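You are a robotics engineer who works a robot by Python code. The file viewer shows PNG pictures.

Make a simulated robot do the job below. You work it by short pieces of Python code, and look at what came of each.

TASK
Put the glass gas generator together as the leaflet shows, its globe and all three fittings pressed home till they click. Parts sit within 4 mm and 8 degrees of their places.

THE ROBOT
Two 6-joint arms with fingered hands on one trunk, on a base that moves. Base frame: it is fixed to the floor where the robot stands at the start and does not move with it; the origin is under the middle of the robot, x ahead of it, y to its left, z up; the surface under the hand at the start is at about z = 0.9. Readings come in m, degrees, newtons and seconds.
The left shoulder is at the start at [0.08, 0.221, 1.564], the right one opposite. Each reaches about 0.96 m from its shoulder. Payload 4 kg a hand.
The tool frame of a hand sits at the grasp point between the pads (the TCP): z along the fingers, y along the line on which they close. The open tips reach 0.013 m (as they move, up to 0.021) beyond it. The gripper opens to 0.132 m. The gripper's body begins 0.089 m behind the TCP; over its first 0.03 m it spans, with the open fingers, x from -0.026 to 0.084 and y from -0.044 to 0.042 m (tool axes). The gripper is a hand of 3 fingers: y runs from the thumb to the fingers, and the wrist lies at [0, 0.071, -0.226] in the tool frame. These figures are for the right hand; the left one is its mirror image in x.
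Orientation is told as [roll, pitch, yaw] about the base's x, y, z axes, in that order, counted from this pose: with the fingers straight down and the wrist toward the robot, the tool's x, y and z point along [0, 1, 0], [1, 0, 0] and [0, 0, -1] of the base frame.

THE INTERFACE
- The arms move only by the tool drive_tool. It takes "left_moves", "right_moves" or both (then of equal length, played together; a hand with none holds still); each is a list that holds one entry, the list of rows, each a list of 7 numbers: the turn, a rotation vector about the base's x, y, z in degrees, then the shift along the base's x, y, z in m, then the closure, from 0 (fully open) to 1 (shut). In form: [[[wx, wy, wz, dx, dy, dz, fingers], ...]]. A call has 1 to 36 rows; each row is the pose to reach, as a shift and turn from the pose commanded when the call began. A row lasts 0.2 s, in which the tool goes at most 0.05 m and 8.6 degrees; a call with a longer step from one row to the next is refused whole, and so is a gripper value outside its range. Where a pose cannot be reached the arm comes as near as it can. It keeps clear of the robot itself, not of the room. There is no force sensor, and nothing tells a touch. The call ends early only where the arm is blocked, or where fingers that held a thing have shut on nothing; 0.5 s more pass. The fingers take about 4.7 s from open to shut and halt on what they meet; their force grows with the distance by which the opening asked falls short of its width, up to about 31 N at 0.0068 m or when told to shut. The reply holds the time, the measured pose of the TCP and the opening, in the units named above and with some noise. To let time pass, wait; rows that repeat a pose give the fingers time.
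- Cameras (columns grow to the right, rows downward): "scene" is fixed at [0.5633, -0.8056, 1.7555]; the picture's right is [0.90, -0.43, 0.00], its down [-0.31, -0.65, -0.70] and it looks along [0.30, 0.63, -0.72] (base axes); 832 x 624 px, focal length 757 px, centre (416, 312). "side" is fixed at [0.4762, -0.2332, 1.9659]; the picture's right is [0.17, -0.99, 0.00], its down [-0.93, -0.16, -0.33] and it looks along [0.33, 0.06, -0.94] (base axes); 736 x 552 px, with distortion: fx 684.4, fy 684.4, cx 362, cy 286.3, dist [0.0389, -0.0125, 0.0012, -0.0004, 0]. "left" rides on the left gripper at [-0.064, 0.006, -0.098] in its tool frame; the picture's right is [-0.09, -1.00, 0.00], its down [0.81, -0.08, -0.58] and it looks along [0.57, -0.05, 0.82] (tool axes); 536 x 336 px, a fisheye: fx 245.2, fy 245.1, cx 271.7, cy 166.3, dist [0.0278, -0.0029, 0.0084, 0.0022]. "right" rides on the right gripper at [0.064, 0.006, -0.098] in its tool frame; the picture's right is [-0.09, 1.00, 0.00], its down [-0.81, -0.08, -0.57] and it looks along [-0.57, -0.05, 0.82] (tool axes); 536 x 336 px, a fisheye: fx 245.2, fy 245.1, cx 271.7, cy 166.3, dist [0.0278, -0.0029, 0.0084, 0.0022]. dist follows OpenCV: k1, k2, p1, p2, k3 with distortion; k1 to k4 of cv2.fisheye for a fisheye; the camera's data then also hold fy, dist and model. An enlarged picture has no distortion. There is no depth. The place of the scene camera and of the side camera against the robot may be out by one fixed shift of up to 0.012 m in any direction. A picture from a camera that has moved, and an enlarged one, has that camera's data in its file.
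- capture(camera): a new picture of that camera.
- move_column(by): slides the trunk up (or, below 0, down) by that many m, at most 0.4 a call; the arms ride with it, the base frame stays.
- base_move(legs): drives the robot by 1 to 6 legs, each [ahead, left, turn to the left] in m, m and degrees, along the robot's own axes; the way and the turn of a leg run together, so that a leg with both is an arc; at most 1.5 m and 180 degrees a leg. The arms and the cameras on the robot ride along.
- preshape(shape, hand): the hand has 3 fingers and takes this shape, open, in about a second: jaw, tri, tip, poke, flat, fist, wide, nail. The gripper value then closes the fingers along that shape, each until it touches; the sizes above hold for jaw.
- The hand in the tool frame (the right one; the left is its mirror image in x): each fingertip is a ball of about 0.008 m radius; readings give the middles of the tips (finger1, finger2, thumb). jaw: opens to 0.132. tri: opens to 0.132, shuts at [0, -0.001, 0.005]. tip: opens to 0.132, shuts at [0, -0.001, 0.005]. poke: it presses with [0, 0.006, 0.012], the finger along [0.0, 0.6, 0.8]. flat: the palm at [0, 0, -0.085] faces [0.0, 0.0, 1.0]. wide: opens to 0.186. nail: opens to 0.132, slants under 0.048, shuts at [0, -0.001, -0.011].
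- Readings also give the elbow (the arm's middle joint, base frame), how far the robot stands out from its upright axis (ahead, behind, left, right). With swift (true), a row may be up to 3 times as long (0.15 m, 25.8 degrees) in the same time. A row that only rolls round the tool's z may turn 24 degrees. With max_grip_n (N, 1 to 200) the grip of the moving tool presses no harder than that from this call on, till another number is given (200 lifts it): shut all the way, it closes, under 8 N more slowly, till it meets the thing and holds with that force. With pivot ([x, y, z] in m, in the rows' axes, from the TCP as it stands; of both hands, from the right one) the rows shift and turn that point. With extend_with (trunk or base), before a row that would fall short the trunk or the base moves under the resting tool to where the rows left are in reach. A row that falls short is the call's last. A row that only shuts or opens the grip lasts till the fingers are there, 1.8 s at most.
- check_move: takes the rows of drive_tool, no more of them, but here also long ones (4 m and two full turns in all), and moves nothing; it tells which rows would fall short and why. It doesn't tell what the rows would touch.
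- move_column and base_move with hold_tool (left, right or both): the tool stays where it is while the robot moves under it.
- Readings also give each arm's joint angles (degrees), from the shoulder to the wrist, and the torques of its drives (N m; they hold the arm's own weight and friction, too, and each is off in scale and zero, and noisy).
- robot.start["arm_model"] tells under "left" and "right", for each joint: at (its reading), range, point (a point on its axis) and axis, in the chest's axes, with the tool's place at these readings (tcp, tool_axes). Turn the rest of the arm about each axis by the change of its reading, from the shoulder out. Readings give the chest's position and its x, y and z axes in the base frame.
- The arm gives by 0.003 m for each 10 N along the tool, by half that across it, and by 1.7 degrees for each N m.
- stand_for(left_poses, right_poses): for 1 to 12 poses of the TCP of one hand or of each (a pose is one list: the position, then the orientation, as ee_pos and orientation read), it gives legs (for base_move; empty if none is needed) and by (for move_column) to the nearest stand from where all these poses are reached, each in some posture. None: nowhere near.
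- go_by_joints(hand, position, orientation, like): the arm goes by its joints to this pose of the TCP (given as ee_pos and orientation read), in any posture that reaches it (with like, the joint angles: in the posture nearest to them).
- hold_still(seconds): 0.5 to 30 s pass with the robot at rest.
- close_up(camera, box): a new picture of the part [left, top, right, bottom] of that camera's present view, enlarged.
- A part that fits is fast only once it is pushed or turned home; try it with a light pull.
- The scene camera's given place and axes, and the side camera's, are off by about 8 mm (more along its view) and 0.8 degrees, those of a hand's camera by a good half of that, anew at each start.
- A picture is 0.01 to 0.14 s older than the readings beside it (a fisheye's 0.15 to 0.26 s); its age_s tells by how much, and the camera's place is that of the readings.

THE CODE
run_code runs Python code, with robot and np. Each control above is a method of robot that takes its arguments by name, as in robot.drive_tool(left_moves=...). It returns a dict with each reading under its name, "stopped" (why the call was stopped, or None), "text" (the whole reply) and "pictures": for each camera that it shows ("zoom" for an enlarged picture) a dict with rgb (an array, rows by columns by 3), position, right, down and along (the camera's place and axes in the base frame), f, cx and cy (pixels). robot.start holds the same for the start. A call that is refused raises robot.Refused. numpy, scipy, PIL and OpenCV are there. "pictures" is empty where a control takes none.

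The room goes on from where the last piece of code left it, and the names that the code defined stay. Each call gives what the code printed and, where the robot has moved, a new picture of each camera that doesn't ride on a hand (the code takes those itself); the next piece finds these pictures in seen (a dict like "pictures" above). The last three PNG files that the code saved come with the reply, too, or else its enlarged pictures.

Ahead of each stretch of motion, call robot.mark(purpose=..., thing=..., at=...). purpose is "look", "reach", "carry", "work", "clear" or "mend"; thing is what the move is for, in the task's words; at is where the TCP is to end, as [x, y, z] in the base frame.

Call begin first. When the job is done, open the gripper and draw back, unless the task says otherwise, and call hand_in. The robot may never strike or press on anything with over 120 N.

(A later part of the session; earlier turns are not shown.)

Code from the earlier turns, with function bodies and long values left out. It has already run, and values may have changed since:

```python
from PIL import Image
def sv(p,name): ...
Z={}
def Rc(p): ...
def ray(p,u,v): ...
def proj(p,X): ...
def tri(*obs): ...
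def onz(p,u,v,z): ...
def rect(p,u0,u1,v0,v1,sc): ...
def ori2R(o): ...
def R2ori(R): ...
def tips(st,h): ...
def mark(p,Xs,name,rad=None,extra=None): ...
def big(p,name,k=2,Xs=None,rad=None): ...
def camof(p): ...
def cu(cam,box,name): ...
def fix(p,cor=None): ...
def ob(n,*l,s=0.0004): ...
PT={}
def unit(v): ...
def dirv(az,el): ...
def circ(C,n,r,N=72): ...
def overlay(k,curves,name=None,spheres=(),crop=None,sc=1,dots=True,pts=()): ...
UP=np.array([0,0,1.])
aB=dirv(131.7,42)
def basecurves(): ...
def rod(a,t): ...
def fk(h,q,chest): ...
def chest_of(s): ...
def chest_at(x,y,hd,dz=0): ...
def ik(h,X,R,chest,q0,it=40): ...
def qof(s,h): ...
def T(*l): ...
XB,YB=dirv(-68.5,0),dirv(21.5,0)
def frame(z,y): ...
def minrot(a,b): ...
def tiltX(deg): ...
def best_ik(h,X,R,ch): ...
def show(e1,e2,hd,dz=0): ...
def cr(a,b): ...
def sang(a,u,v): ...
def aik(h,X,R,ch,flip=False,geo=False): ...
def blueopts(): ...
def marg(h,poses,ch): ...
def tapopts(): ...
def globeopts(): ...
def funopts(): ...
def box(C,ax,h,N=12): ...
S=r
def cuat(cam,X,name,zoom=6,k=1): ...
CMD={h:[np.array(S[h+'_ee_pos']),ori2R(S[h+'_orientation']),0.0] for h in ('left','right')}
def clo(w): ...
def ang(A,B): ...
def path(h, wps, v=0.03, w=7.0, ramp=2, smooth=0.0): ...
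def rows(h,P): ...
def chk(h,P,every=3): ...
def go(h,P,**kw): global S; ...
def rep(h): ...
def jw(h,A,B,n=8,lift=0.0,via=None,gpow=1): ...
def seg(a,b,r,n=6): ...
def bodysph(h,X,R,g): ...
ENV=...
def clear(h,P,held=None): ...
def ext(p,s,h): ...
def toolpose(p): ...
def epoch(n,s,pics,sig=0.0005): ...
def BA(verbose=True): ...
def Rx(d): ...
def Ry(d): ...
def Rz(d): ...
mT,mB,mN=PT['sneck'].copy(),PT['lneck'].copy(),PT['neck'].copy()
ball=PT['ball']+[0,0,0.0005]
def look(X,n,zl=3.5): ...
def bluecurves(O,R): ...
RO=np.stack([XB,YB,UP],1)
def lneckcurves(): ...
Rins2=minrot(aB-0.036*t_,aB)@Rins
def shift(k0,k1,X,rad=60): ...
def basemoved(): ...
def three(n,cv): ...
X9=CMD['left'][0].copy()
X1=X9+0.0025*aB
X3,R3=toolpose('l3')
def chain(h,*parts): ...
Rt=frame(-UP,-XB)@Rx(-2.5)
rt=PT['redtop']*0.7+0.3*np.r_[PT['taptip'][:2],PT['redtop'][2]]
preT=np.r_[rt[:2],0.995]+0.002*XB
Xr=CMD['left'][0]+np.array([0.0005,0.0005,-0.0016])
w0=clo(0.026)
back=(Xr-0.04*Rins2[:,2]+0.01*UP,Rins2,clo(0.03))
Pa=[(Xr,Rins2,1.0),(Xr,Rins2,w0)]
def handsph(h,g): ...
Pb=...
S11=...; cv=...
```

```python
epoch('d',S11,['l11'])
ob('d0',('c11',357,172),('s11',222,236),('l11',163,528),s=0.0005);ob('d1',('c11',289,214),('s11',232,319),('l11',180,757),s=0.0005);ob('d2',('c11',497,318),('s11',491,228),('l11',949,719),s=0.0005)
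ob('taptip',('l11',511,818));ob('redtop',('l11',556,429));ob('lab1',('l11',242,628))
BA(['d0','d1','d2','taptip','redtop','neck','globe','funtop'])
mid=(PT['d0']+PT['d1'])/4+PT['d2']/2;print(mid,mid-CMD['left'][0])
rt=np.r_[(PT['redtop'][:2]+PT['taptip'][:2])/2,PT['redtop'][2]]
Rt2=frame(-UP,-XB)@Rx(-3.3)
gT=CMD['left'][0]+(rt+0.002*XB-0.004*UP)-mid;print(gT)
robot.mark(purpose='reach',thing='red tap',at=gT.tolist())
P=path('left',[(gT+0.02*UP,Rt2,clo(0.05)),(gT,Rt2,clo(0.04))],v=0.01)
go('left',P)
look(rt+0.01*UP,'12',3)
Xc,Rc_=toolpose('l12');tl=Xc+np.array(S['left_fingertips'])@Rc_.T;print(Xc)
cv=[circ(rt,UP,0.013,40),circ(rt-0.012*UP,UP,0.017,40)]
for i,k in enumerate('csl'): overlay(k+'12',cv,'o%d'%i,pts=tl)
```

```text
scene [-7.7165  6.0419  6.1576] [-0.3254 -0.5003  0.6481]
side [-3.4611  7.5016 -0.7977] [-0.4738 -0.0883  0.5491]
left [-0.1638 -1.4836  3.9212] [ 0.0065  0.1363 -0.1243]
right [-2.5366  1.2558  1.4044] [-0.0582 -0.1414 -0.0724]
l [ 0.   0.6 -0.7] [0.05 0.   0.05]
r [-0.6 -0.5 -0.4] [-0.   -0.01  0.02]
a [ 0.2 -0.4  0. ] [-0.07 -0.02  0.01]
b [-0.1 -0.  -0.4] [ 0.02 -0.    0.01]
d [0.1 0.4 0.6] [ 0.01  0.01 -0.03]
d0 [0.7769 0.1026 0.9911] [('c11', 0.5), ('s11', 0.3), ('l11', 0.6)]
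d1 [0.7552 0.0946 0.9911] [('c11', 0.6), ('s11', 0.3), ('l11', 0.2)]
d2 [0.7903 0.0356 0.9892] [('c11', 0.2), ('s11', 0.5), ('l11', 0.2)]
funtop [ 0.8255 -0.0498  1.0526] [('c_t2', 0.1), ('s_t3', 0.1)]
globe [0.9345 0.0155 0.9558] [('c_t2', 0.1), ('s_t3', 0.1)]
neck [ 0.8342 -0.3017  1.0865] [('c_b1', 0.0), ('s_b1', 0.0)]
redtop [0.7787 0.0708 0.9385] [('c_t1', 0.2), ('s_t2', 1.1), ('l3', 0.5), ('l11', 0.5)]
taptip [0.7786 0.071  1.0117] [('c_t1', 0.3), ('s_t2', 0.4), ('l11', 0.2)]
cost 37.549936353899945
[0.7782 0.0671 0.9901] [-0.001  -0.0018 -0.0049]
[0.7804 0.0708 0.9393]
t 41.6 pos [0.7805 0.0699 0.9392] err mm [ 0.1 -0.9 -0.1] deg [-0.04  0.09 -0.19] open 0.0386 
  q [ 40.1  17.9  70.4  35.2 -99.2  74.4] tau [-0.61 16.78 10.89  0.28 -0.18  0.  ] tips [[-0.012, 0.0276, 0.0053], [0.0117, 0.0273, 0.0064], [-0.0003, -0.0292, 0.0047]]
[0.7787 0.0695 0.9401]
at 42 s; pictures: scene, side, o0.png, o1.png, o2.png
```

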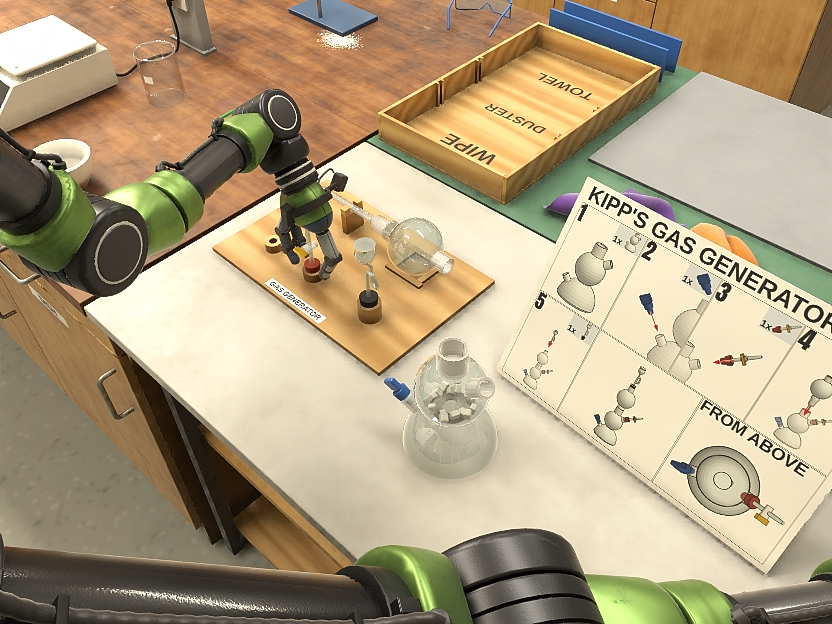

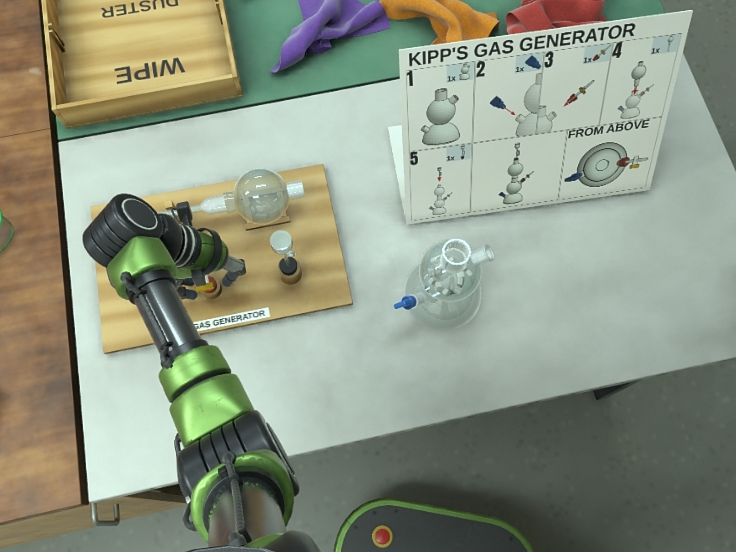

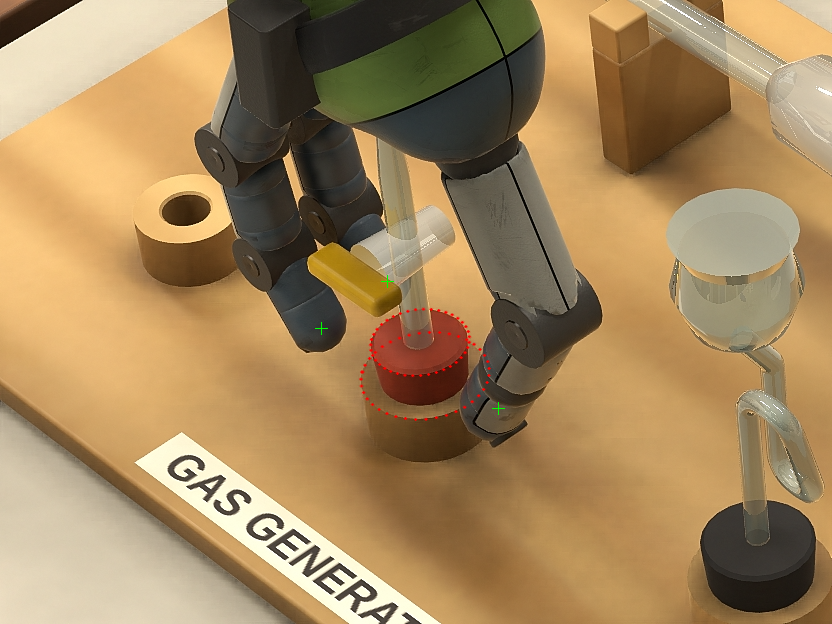

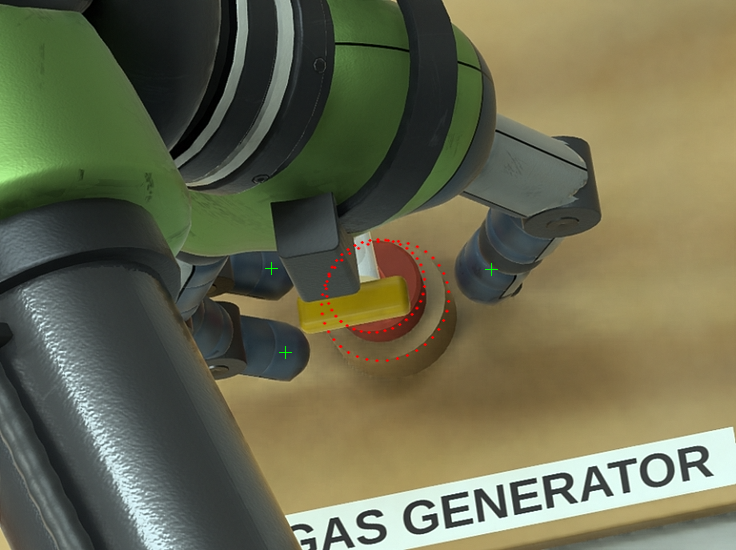

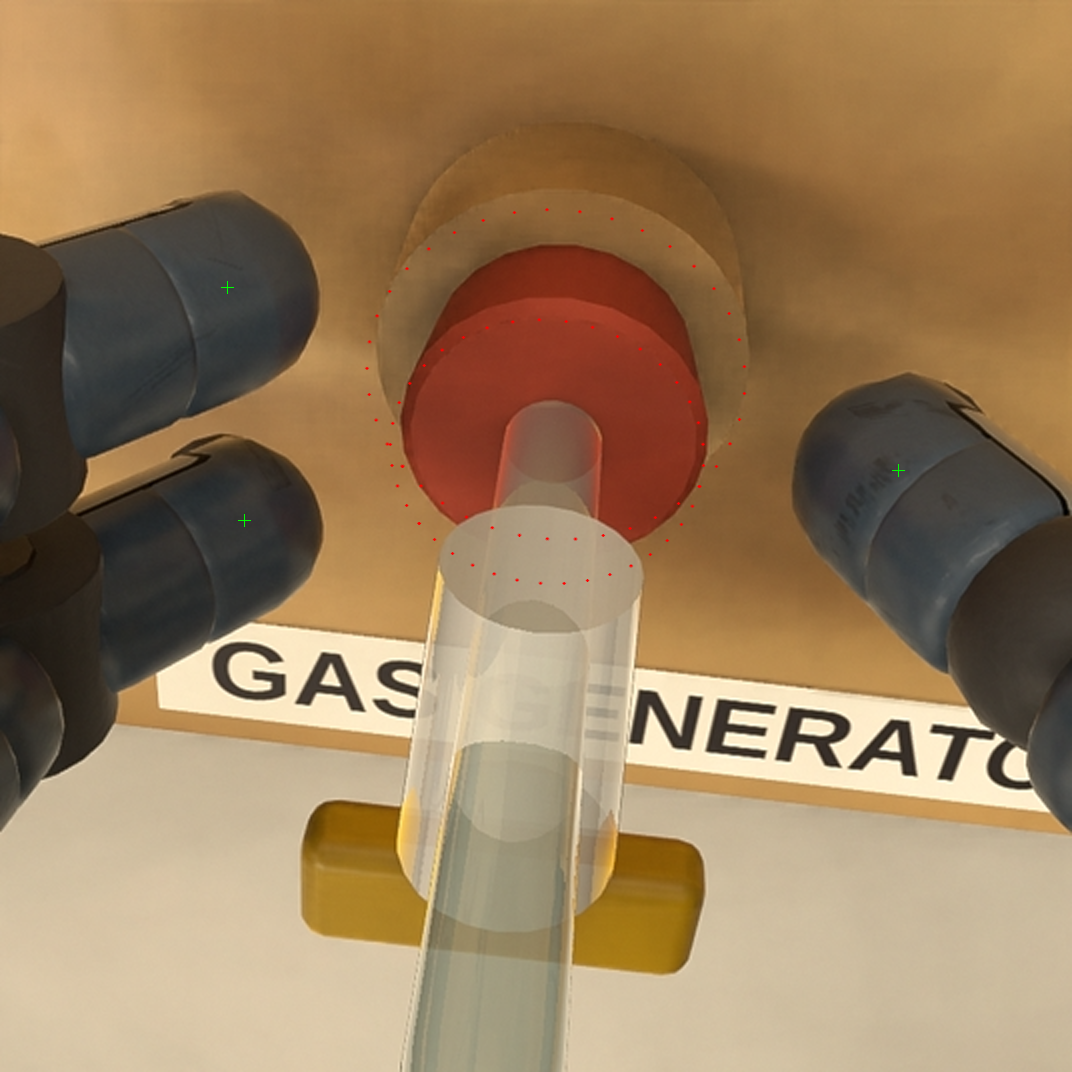

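```python
go('left',[(gT,Rt2,1.0)]*2,max_grip_n=22)
look(rt+0.01*UP,'13',3)
cv=[circ(rt,UP,0.013,40)]
Image.fromarray(np.hstack([overlay('c13',cv,crop=[166,112,666,562],sc=2),overlay('l13',cv,crop=[136,100,936,1000])])).save('o0.png')
cuat('scene',[0.84,-0.30,1.04],'c_b3');cuat('side',[0.835,-0.295,1.02],'s_b3')
for n in ('neck','sneck'):
    X=PT[n];a=shift('c_b1','c_b3',X,70 if n=='sneck' else 90);b=shift('s_b1','s_b3',X,60 if n=='sneck' else 90);print(n,a,b)
def moved(X,c0,c1,s0,s1,rad):
    a,qa=shift(c0,c1,X,rad);b,qb=shift(s0,s1,X,rad);obs=[]
    for k,d in ((c1,a),(s1,b)):
        p=fix(k);obs.append((p,*proj(p,X+(d[0]*p['right']+d[1]*p['down'])/1000)[0]))
    Y,e=tri(*obs);return Y,e,qa,qb
mN=moved(PT['neck'],'c_b1','c_b3','s_b1','s_b3',90)[0];mT=moved(PT['sneck'],'c_b1','c_b3','s_b1','s_b3',55)[0]
azT=np.degrees(np.arctan2(*(mT-mN)[[1,0]]));print(mN,mT,azT,PT['neck'],PT['sneck'],np.degrees(np.arctan2(*(PT['sneck']-PT['neck'])[[1,0]])))
aT=dirv(azT,42);aB=dirv(azT+200,42);mB=np.r_[mN[:2],0.964]+0.0636*dirv(azT+199.6,0)
Image.fromarray(np.hstack([overlay('c13',cv,crop=[166,112,666,562],sc=2),overlay('l13',cv,crop=[136,100,936,1000])])).save('o0.png')
overlay('c_b3',basecurves(),'o1',sc=1.3);overlay('s_b3',basecurves(),'o2',sc=1.5);
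```

```text
t 43.1 pos [0.7797 0.0702 0.9396] err mm [-0.7 -0.6  0.3] deg [ 0.   0.  -0.2] open 0.0158 
  q [ 40.1  17.9  70.3  35.2 -99.   74.3] tau [ 0.29 15.38 11.4   0.29 -0.31  0.03] tips [[-0.0115, 0.0167, 0.0049], [0.0123, 0.0155, 0.0047], [-0.0002, -0.016, 0.0044]]
neck (array([-1.59, -1.35]), 0.93) (array([-2.33,  0.23]), 0.97)
sneck (array([-2.36, -0.81]), 0.84) (array([-2.1,  1.2]), 0.95)
[ 0.8336 -0.2995  1.0866] [ 0.8517 -0.3478  1.058 ] -69.43790966075352 [ 0.8342 -0.3017  1.0865] [ 0.8533 -0.3498  1.0581] -68.28417621995283
at 43 s; pictures: scene, side, o0.png, o1.png, o2.png
```

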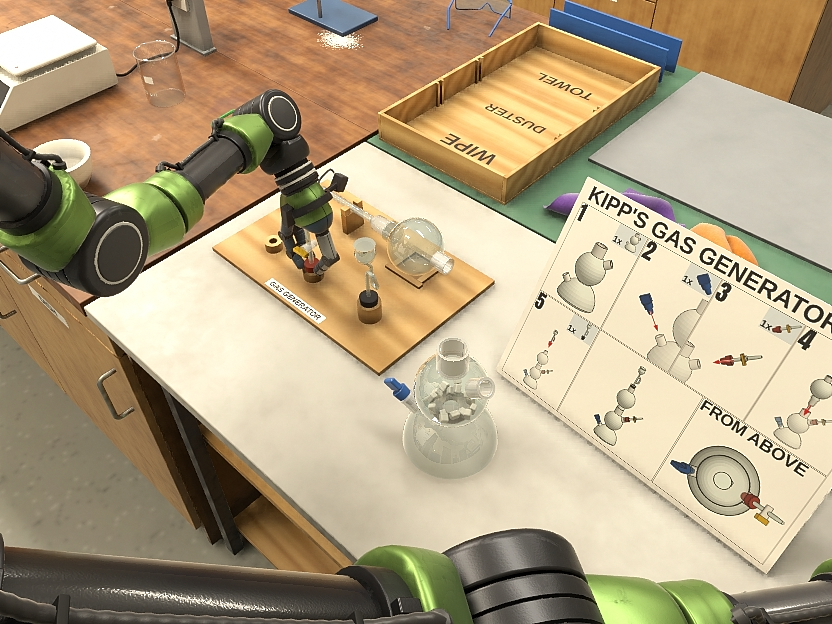

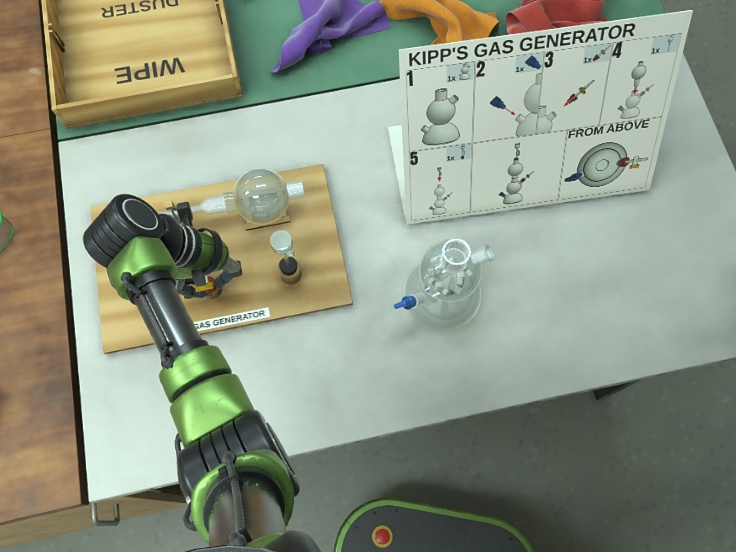

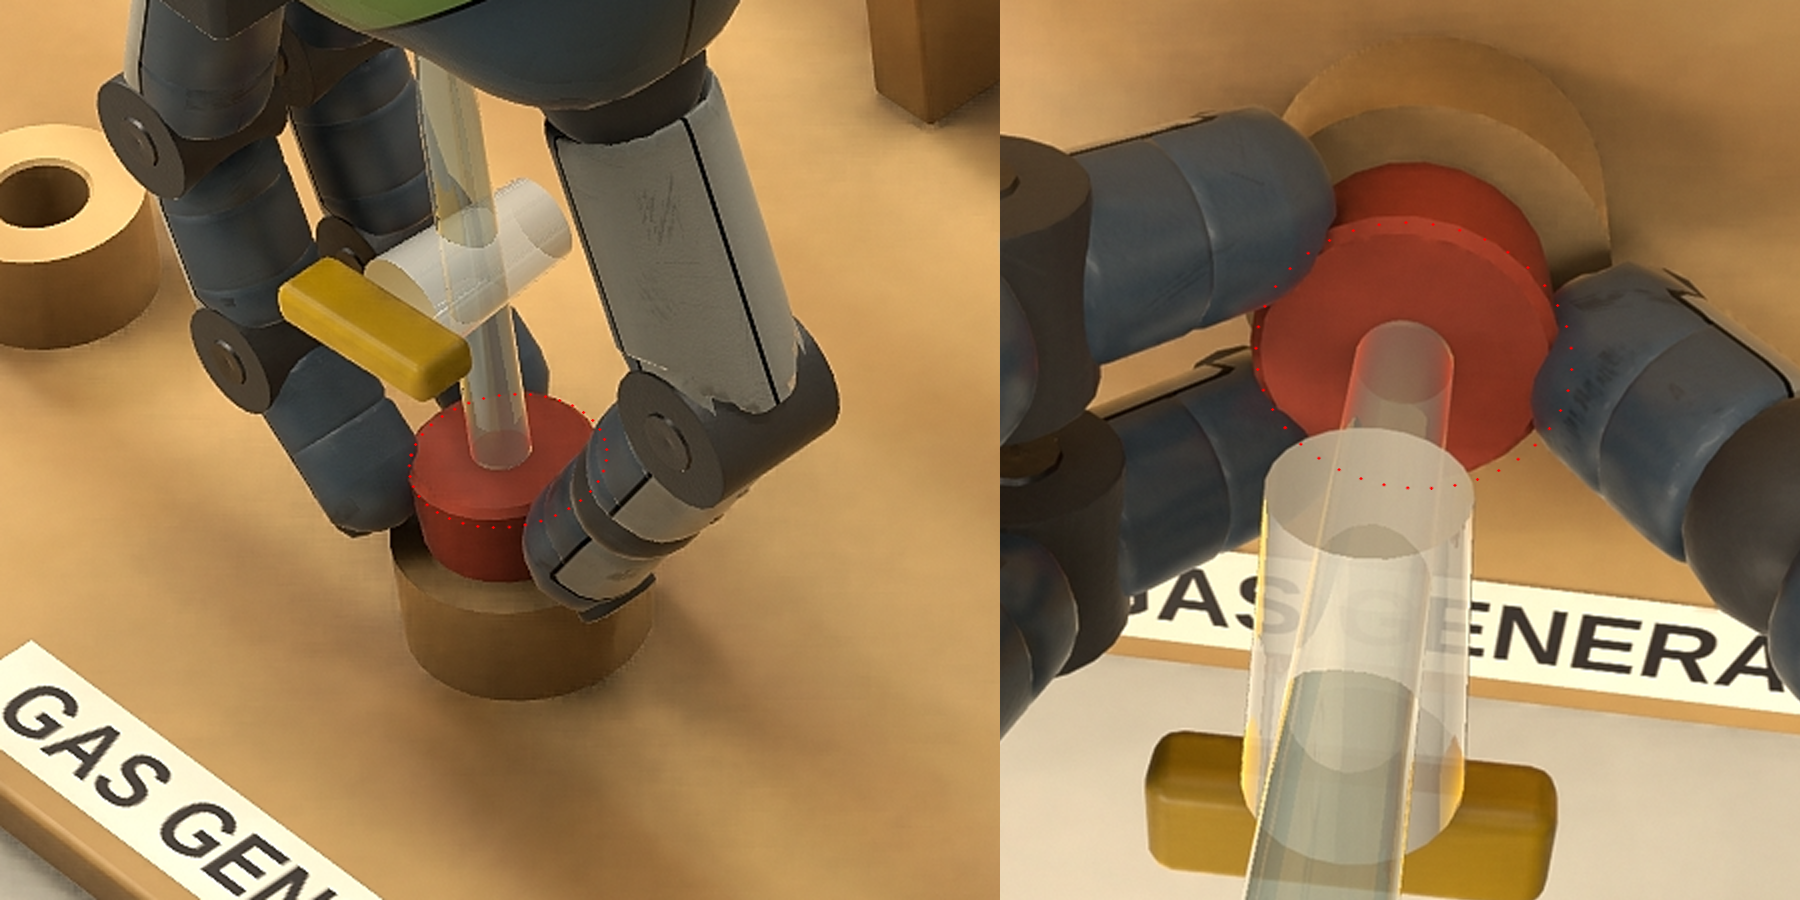

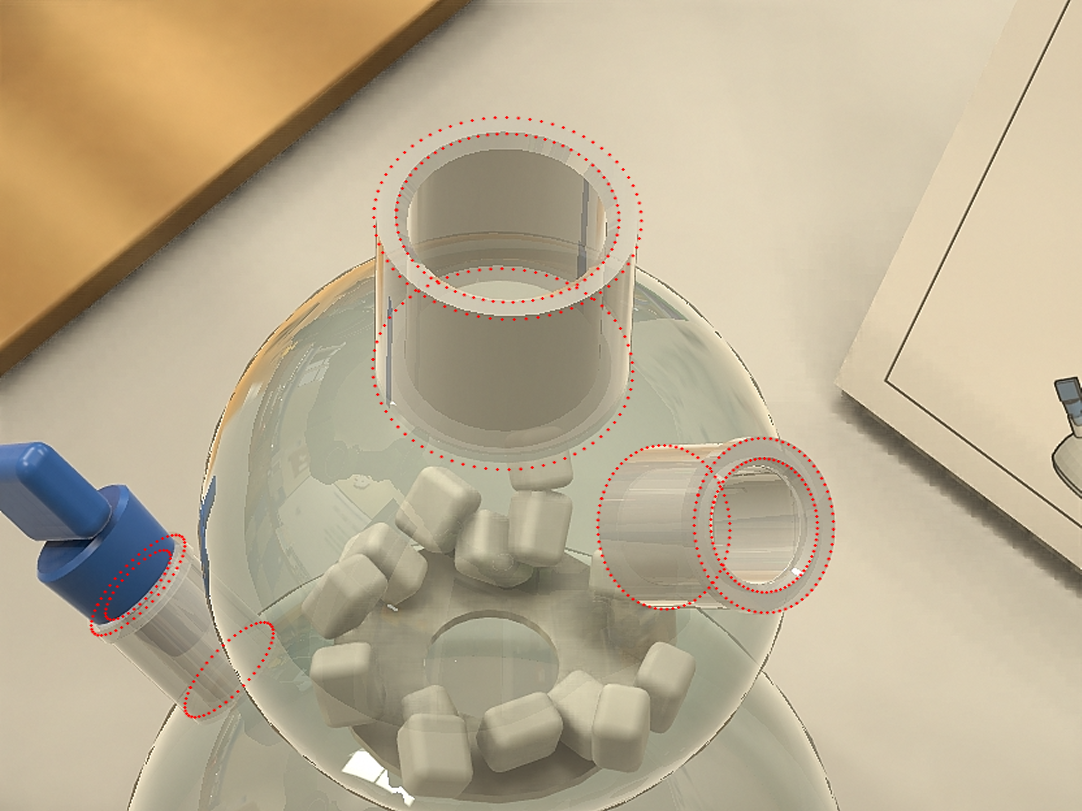

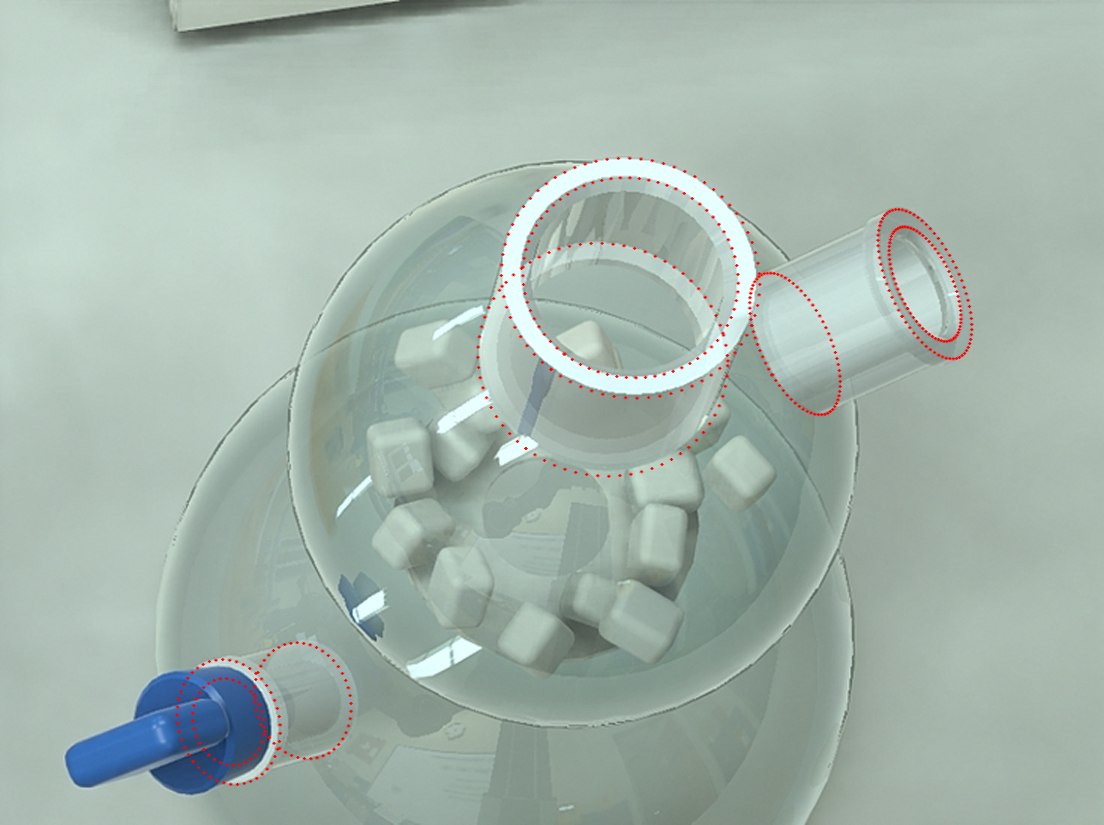

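```python
def setbase():
    global ball
    ball=np.r_[mN[:2],1.0112]
    ENV['base']=[(*ball,0.047),(ball[0],ball[1],0.91,0.064)]+[(*x,0.003) for z in (0.003,0.012,0.022) for x in circ(mN-z*UP,UP,0.017,24)]+[(*x,0.003) for z in (0.003,0.012) for x in circ(mT-z*aT,aT,0.010,16)]
    ENV['blue']=seg(mB-0.01*aB,mB+0.022*aB,0.015,4)
setbase();ENV.pop('tap',None)
RT=Rz(azT+68.5)@minrot(UP,dirv(-68.5,42))
oT_t=Rt2.T@(np.r_[rt[:2],0.927]-gT)
RtI=RT@Rt2
XpreT=mT+0.03*aT-RtI@oT_t
heldT=seg(oT_t+Rt2.T@UP*0.006,oT_t-Rt2.T@UP*0.004,0.012,2)
up=(gT+0.04*UP,Rt2,1.0)
Rmid=Rz(-8)@rod(dirv(110,0),np.radians(-22))@minrot(UP,dirv(-68.5,68))@Rt2
mid1=(np.array([0.775,-0.06,1.11]),Rmid,1.0)
Rmid2=Rz(-3)@rod(dirv(110,0),np.radians(-14))@minrot(UP,dirv(-68.5,50))@Rt2
mid2=(np.array([0.83,-0.30,1.15]),Rmid2,1.0)
P=chain('left',lambda c:path('left',[(gT+0.018*UP,Rt2,1.0)],v=0.008,ramp=1),lambda c:path('left',[up,mid1,mid2,(XpreT+0.022*aT+0.01*UP,RtI,1.0),(XpreT,RtI,1.0)],v=0.03,w=5,ramp=2.5))
chk('left',P,2);clear('left',P,heldT);clear('left',P[4:-3],heldT)
```

```text
27 rows
0 [0.7804 0.0708 0.942 ] [ -0.  -3. 112.] 1.0 [ 40.  18.  70.  35. -99.  75.]
2 [0.7804 0.0708 0.9546] [ -0.  -3. 112.] 1.0 [  40.   18.   72.   36. -101.   76.]
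4 [0.7804 0.0705 0.9631] [ -0.  -3. 111.] 1.0 [  40.   18.   74.   36. -102.   77.]
6 [0.7796 0.0497 0.9999] [ -4.  -6. 111.] 1.0 [  37.   13.   87.   34. -104.   81.]
8 [0.7779 0.0097 1.0404] [-11. -13. 111.] 1.0 [  30.    6.  104.   30. -102.   85.]
10 [ 0.7762 -0.0318  1.0818] [-19. -19. 112.] 1.0 [  21.   -0.  117.   22. -100.   89.]
12 [ 0.7795 -0.0773  1.1113] [-23. -24. 114.] 1.0 [ 10.  -2. 123.  13. -98.  96.]
14 [ 0.7917 -0.133   1.1222] [-22. -28. 116.] 1.0 [  -2.    2.  121.    4. -101.  107.]
16 [ 0.8043 -0.188   1.1313] [-21. -33. 118.] 1.0 [ -12.    7.  115.   -3. -104.  116.]
18 [ 0.8172 -0.2443  1.1407] [-20. -37. 119.] 1.0 [ -20.   14.  107.   -9. -107.  124.]
20 [ 0.8312 -0.2983  1.1451] [-18. -42. 120.] 1.0 [ -26.   22.   95.  -12. -110.  131.]
22 [ 0.8515 -0.3494  1.1289] [-10. -47. 116.] 1.0 [ -29.   32.   75.  -10. -108.  136.]
24 [ 0.8656 -0.381   1.103 ] [ -1. -51. 111.] 1.0 [ -30.   42.   53.   -8. -103.  140.]
26 [ 0.8645 -0.3772  1.0858] [  0. -51. 111.] 1.0 [ -29.   42.   50.   -7. -100.  140.]
every row is in reach
left fingertips at the last pose, as now bent (base frame): [[0.87, -0.36, 1.096], [0.848, -0.369, 1.095], [0.866, -0.384, 1.071]]
{'funnel': (0.012, 7), 'globe': (0.07, 0), 'base': (0.028, 26), 'leaflet': (0.145, 26), 'blue': (0.129, 16), 'arm': (0.115, 25), 'table': (0.017, 0), 'held-funnel': (0.027, 10), 'held-globe': (0.096, 3), 'held-base': (0.016, 26), 'held-leaflet': (0.179, 26), 'held-blue': (0.123, 17), 'held-arm': (0.279, 24), 'held-table': (0.004, 0)}
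{'funnel': (0.012, 3), 'globe': (0.082, 0), 'base': (0.036, 17), 'leaflet': (0.169, 19), 'blue': (0.129, 12), 'arm': (0.125, 19), 'table': (0.038, 0), 'held-funnel': (0.027, 6), 'held-globe': (0.096, 0), 'held-base': (0.027, 18), 'held-leaflet': (0.196, 19), 'held-blue': (0.123, 13), 'held-arm': (0.289, 19), 'held-table': (0.025, 0)}
at 43 s; pictures: scene, side
```

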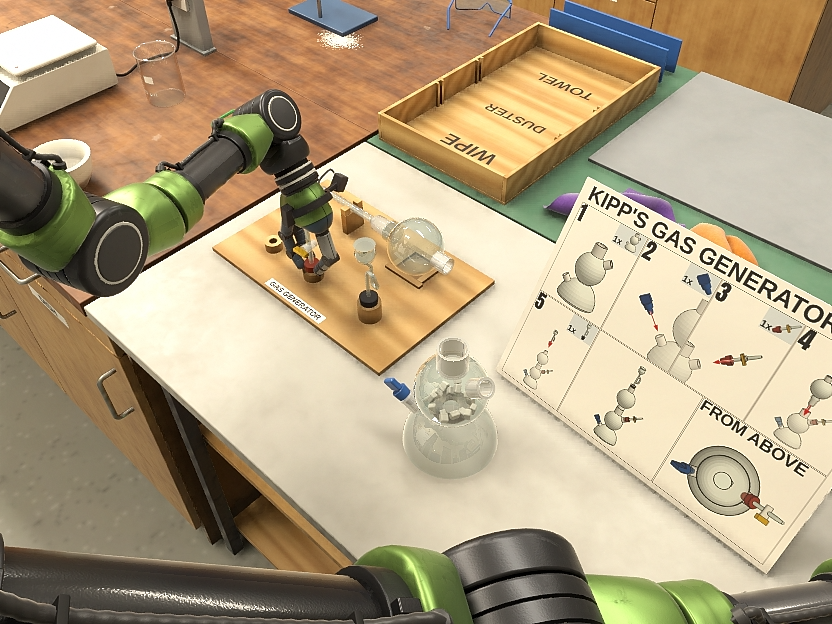

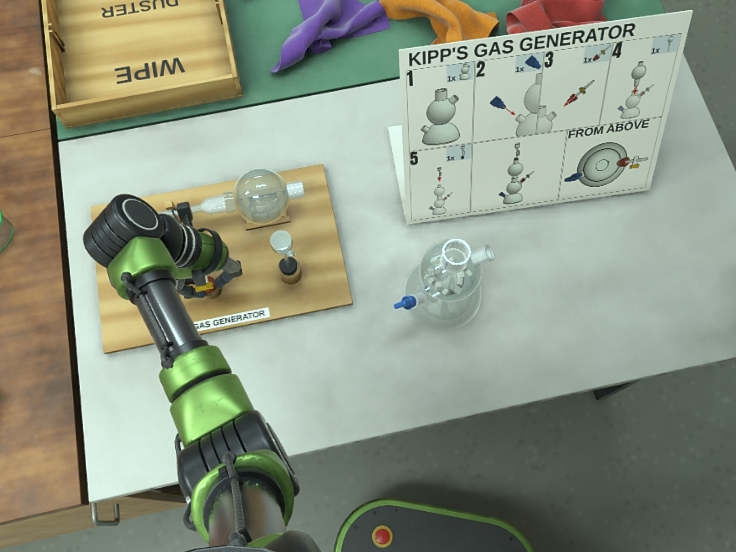

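```python
Rmid0=rod(dirv(125,0),np.radians(-14))@minrot(UP,dirv(-68.5,84))@Rt2
mid0=(np.array([0.765,0.045,1.06]),Rmid0,1.0);mid1=(np.array([0.76,-0.06,1.12]),Rmid,1.0);mid2=(np.array([0.822,-0.305,1.155]),Rmid2,1.0)
P=chain('left',lambda c:path('left',[(gT+0.018*UP,Rt2,1.0)],v=0.008,ramp=1),lambda c:path('left',[up,mid0,mid1,mid2,(XpreT+0.022*aT+0.012*UP,RtI,1.0),(XpreT,RtI,1.0)],v=0.03,w=5,ramp=2.5))
clear('left',P[4:-3],heldT);print(max(abs(aik('left',p[0],p[1],chest_of(S))[4]) for p in P))
tx=robot.check_move(left_moves=[rows('left',P)])['text'];print(tx)
def tapcurves(O,R):
    a=R[:,2];return box(O+0.0445*a-0.0168*R[:,1],list(R.T),[0.0145,0.005,0.003],7)+[circ(O+0.0118*a,a,0.0127,36),circ(O,a,0.0115,36),circ(O-0.013*a,a,0.0065,20),circ(O+0.0847*a,a,0.0028,10)]
def sneckcurves(): return [circ(mT,aT,0.0128,44),circ(mT,aT,0.0098,36),circ(mT-0.025*aT,aT,0.0123,44)]
if 'every row' in tx:
    robot.mark(purpose='carry',thing='red tap',at=(mT-RtI@oT_t).tolist())
    go('left',P);S14=S
    look(mT+0.03*aT,'14',2.6)
    cv=tapcurves(mT+0.03*aT,RT@RO)+sneckcurves()
    overlay('c14',cv,'o0',sc=1.5);overlay('s14',cv,'o1',sc=1.5);overlay('l14',cv,'o2')
```

```text
{'funnel': (0.037, 3), 'globe': (0.082, 0), 'base': (0.04, 18), 'leaflet': (0.172, 20), 'blue': (0.134, 14), 'arm': (0.124, 20), 'table': (0.039, 0), 'held-funnel': (0.05, 7), 'held-globe': (0.097, 0), 'held-base': (0.03, 19), 'held-leaflet': (0.199, 20), 'held-blue': (0.128, 14), 'held-arm': (0.289, 20), 'held-table': (0.025, 0)}
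110.77580309507543
every row is in reach
left fingertips at the last pose, as now bent (base frame): [[0.87, -0.36, 1.096], [0.848, -0.369, 1.095], [0.866, -0.384, 1.071]]
t 50.0 pos [ 0.863  -0.3775  1.0859] err mm [-1.5 -0.3  0.1] deg [0.   0.   0.24] open 0.0168 
  q [ -29.5   40.3   53.    -7.4 -102.   140.1] tau [ 0.86 21.77 11.29 -0.32 -0.52 -0.01] tips [[-0.0117, 0.0168, 0.0054], [0.0123, 0.0155, 0.0047], [-0.0002, -0.016, 0.0044]]
at 50 s; pictures: scene, side, o0.png, o1.png, o2.png
```

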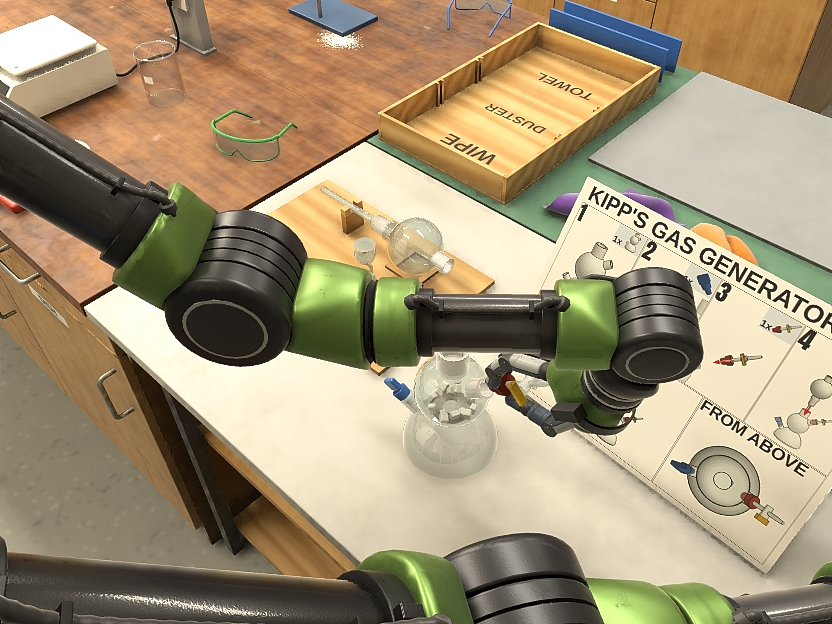

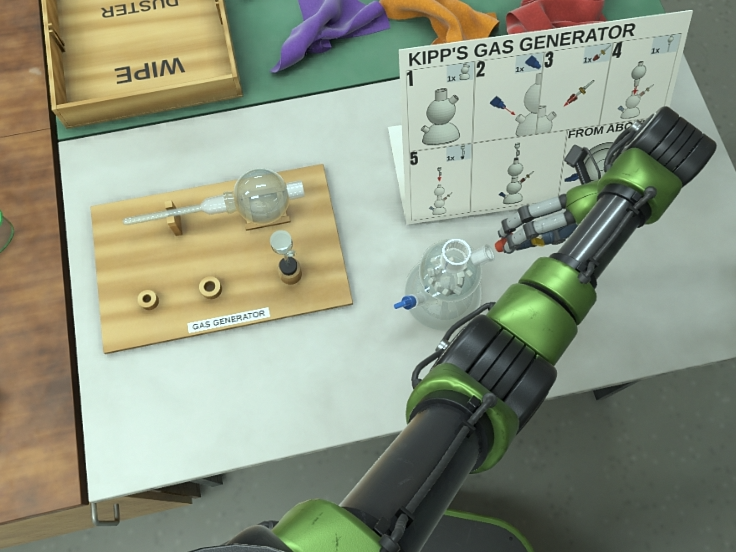

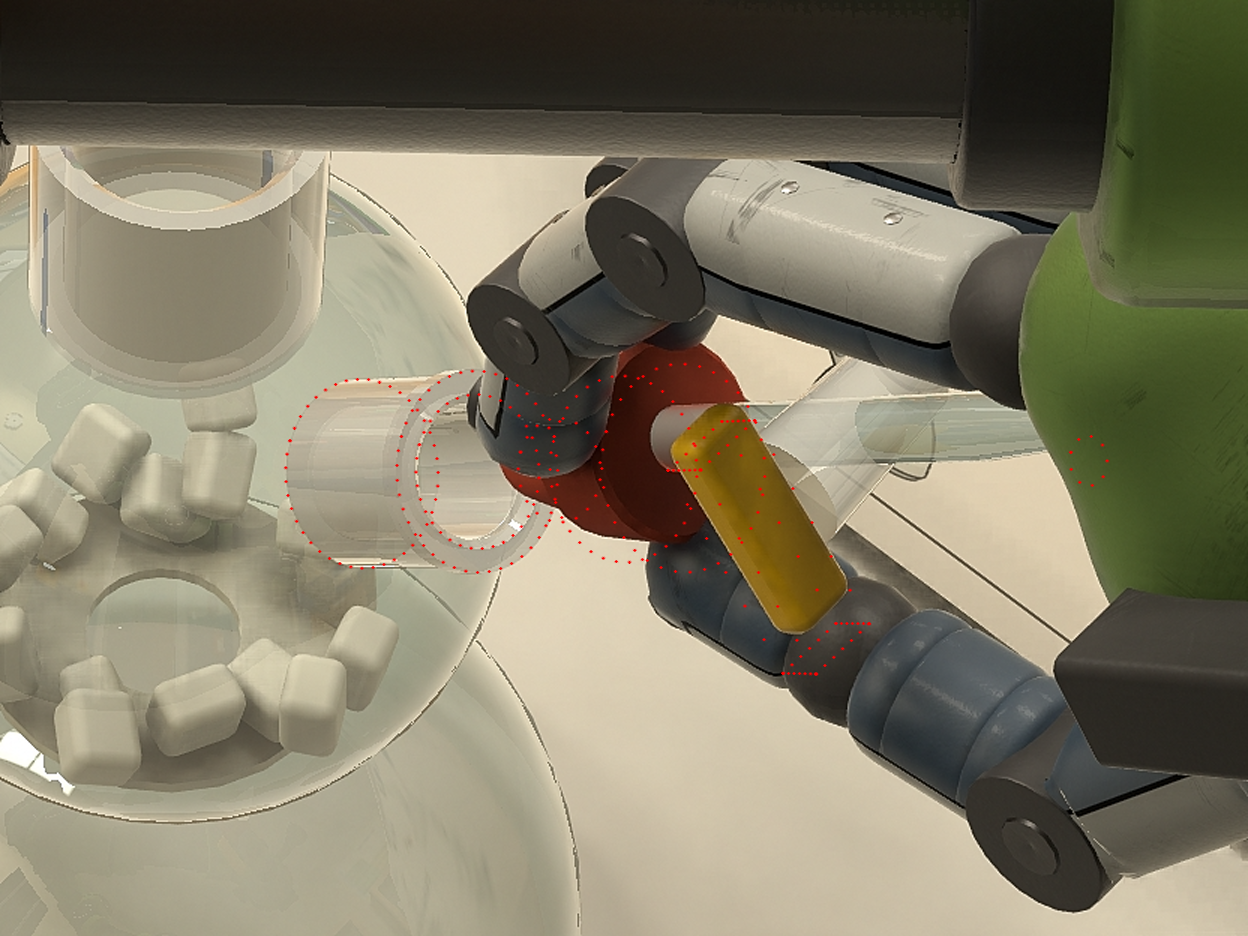

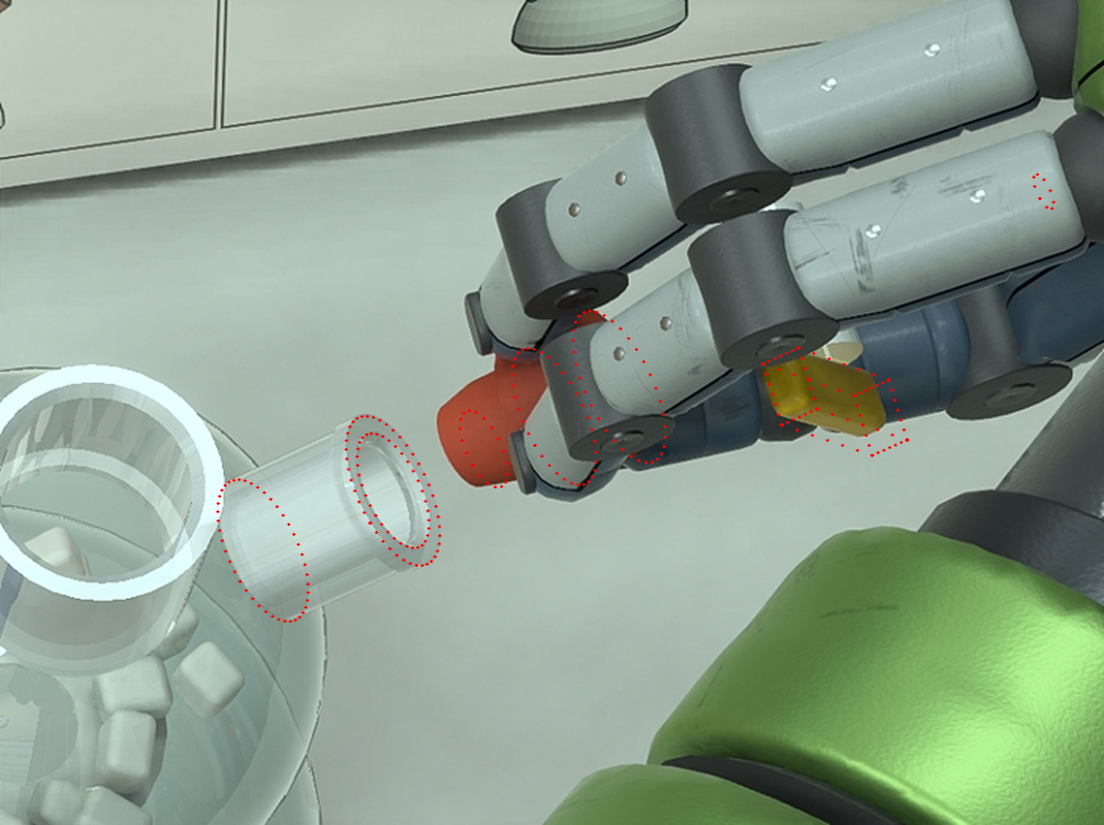

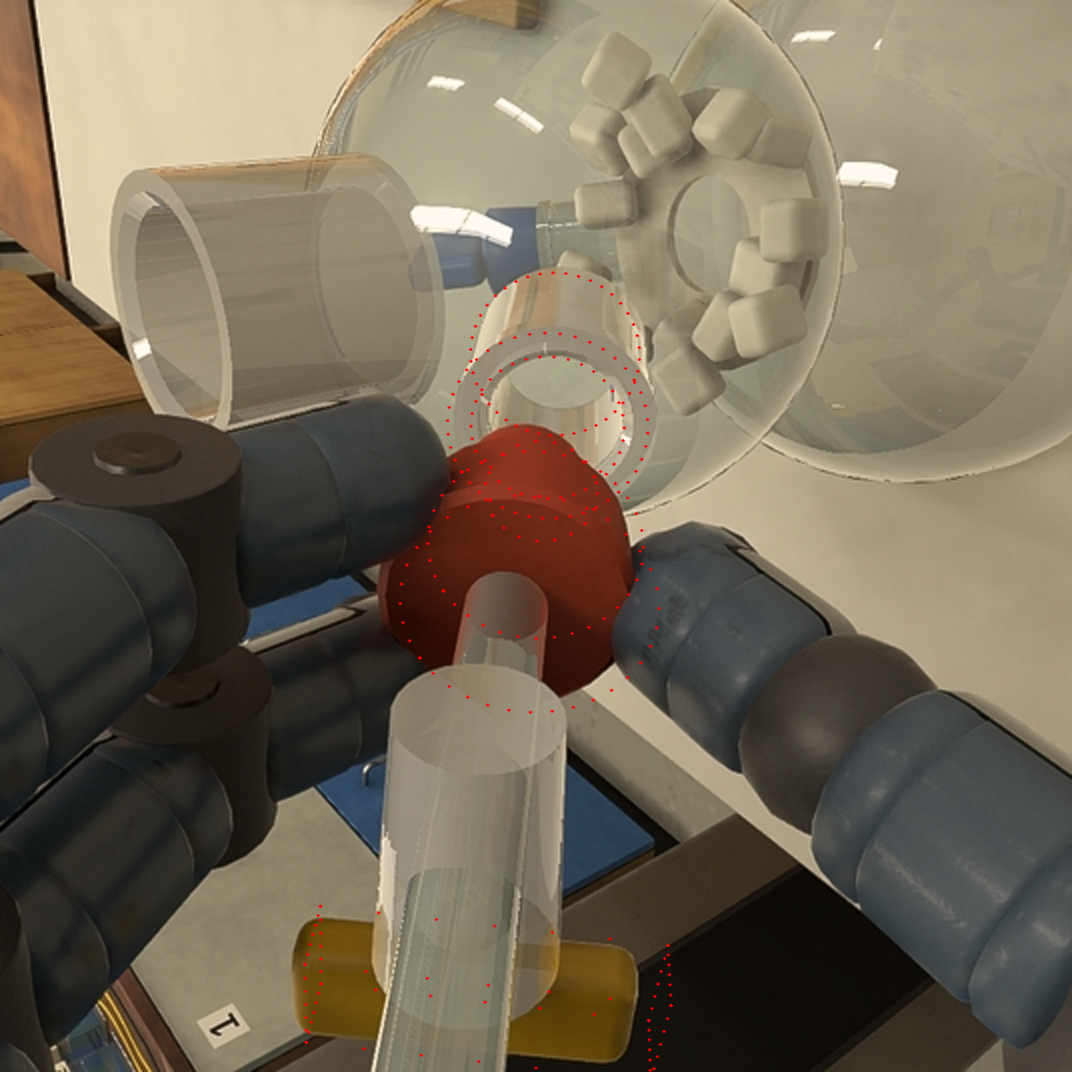

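```python
def reanchor(k,X,u,v):
    p=fix(k);o,d=ray(p,u,v);e=(X-o)-d*((X-o)@d);Z[k]=dict(Z[k]);Z[k]['position']=Z[k]['position']+e;print('re-anchored',e*1000)
reanchor('l14',mT,*(proj(fix('l14'),mT)[0]+[5,-3.5]))
FT_=RT@RO
for n,l in [('bungtop',[('c14',676/1.5,437/1.5),('l14',506,606)]),('nozbase',[('c14',880/1.5,430/1.5),('l14',466,908)]),('tip',[('s14',460/1.5,442/1.5),('l14',524,462)]),('yellow',[('c14',757/1.5,518/1.5),('s14',823/1.5,392/1.5),('l14',463,989)])]:
    X,e=T(*l);print(n,np.round((X-mT)@FT_*1000,1),e)
X,e=T(('c11',365,333),('s11',368,334),('l11',525,706));print('yellow on the tray',np.round((X-np.r_[rt[:2],0.927])@RO*1000,1),e)
```

```text
re-anchored [-0.5193  0.0577  0.5715]
bungtop [-3.4  0.5 42.7] [0.0006, 0.0006]
nozbase [-3.5  0.6 81.1] [0.0008, 0.0008]
tip [-2.8  1.7 14.7] [0.0002, 0.0002]
yellow [ -3.2 -16.2  74.7] [0.0005, 0.0004, 0.0008]
yellow on the tray [ -0.3 -16.7  44.6] [0.0002, 0.0006, 0.0004]
at 50 s; pictures: none, as the robot has not moved
```

```python
X0=CMD['left'][0]+FT_@np.array([0.0031,-0.0009,0])
XhomeT=X0-0.0304*aT
go('left',path('left',[(X0-0.006*aT,RtI,1.0),(XhomeT+0.004*aT,RtI,1.0)],v=0.004))
def basemoved(c0='c_b3',s0='s_b3'):
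    X=np.r_[mN[:2],0.985];cuat('scene',X,'cb');cuat('side',X,'sb');print('base shift mm: scene',shift(c0,'cb',X,90),'side',shift(s0,'sb',X,90),'neck(side)',shift(s0,'sb',mN,80))
basemoved()
look(mT+0.012*aT,'15',2.6)
def three(n,cv):
    a=overlay('c'+n,cv,crop=[166,112,666,512],sc=1.5);b=overlay('s'+n,cv,crop=[168,75,568,475],sc=1.5);c=overlay('l'+n,cv,crop=[236,236,836,836])
    Image.fromarray(a).save('o0.png');Image.fromarray(b).save('o1.png');Image.fromarray(c).save('o2.png')
three('15',tapcurves(mT+0.004*aT,FT_)+sneckcurves()[:1])
```

```text
t 52.4 pos [ 0.8567 -0.3618  1.0667] err mm [-0.8 -0.8  0.8] deg [0.21 0.01 0.16] open 0.0171 
  q [ -28.6   37.7   54.3   -7.5 -100.5  139.4] tau [ 0.28 20.65 10.34 -0.09 -0.31  0.05] tips [[-0.0117, 0.0168, 0.0054], [0.0124, 0.0135, 0.0049], [-0.0002, -0.016, 0.0032]]
base shift mm: scene (array([-0., -0.]), 0.95) side (array([0.01, 0.02]), 0.96) neck(side) (array([0.01, 0.03]), 0.97)
at 52 s; pictures: scene, side, o0.png, o1.png, o2.png
```

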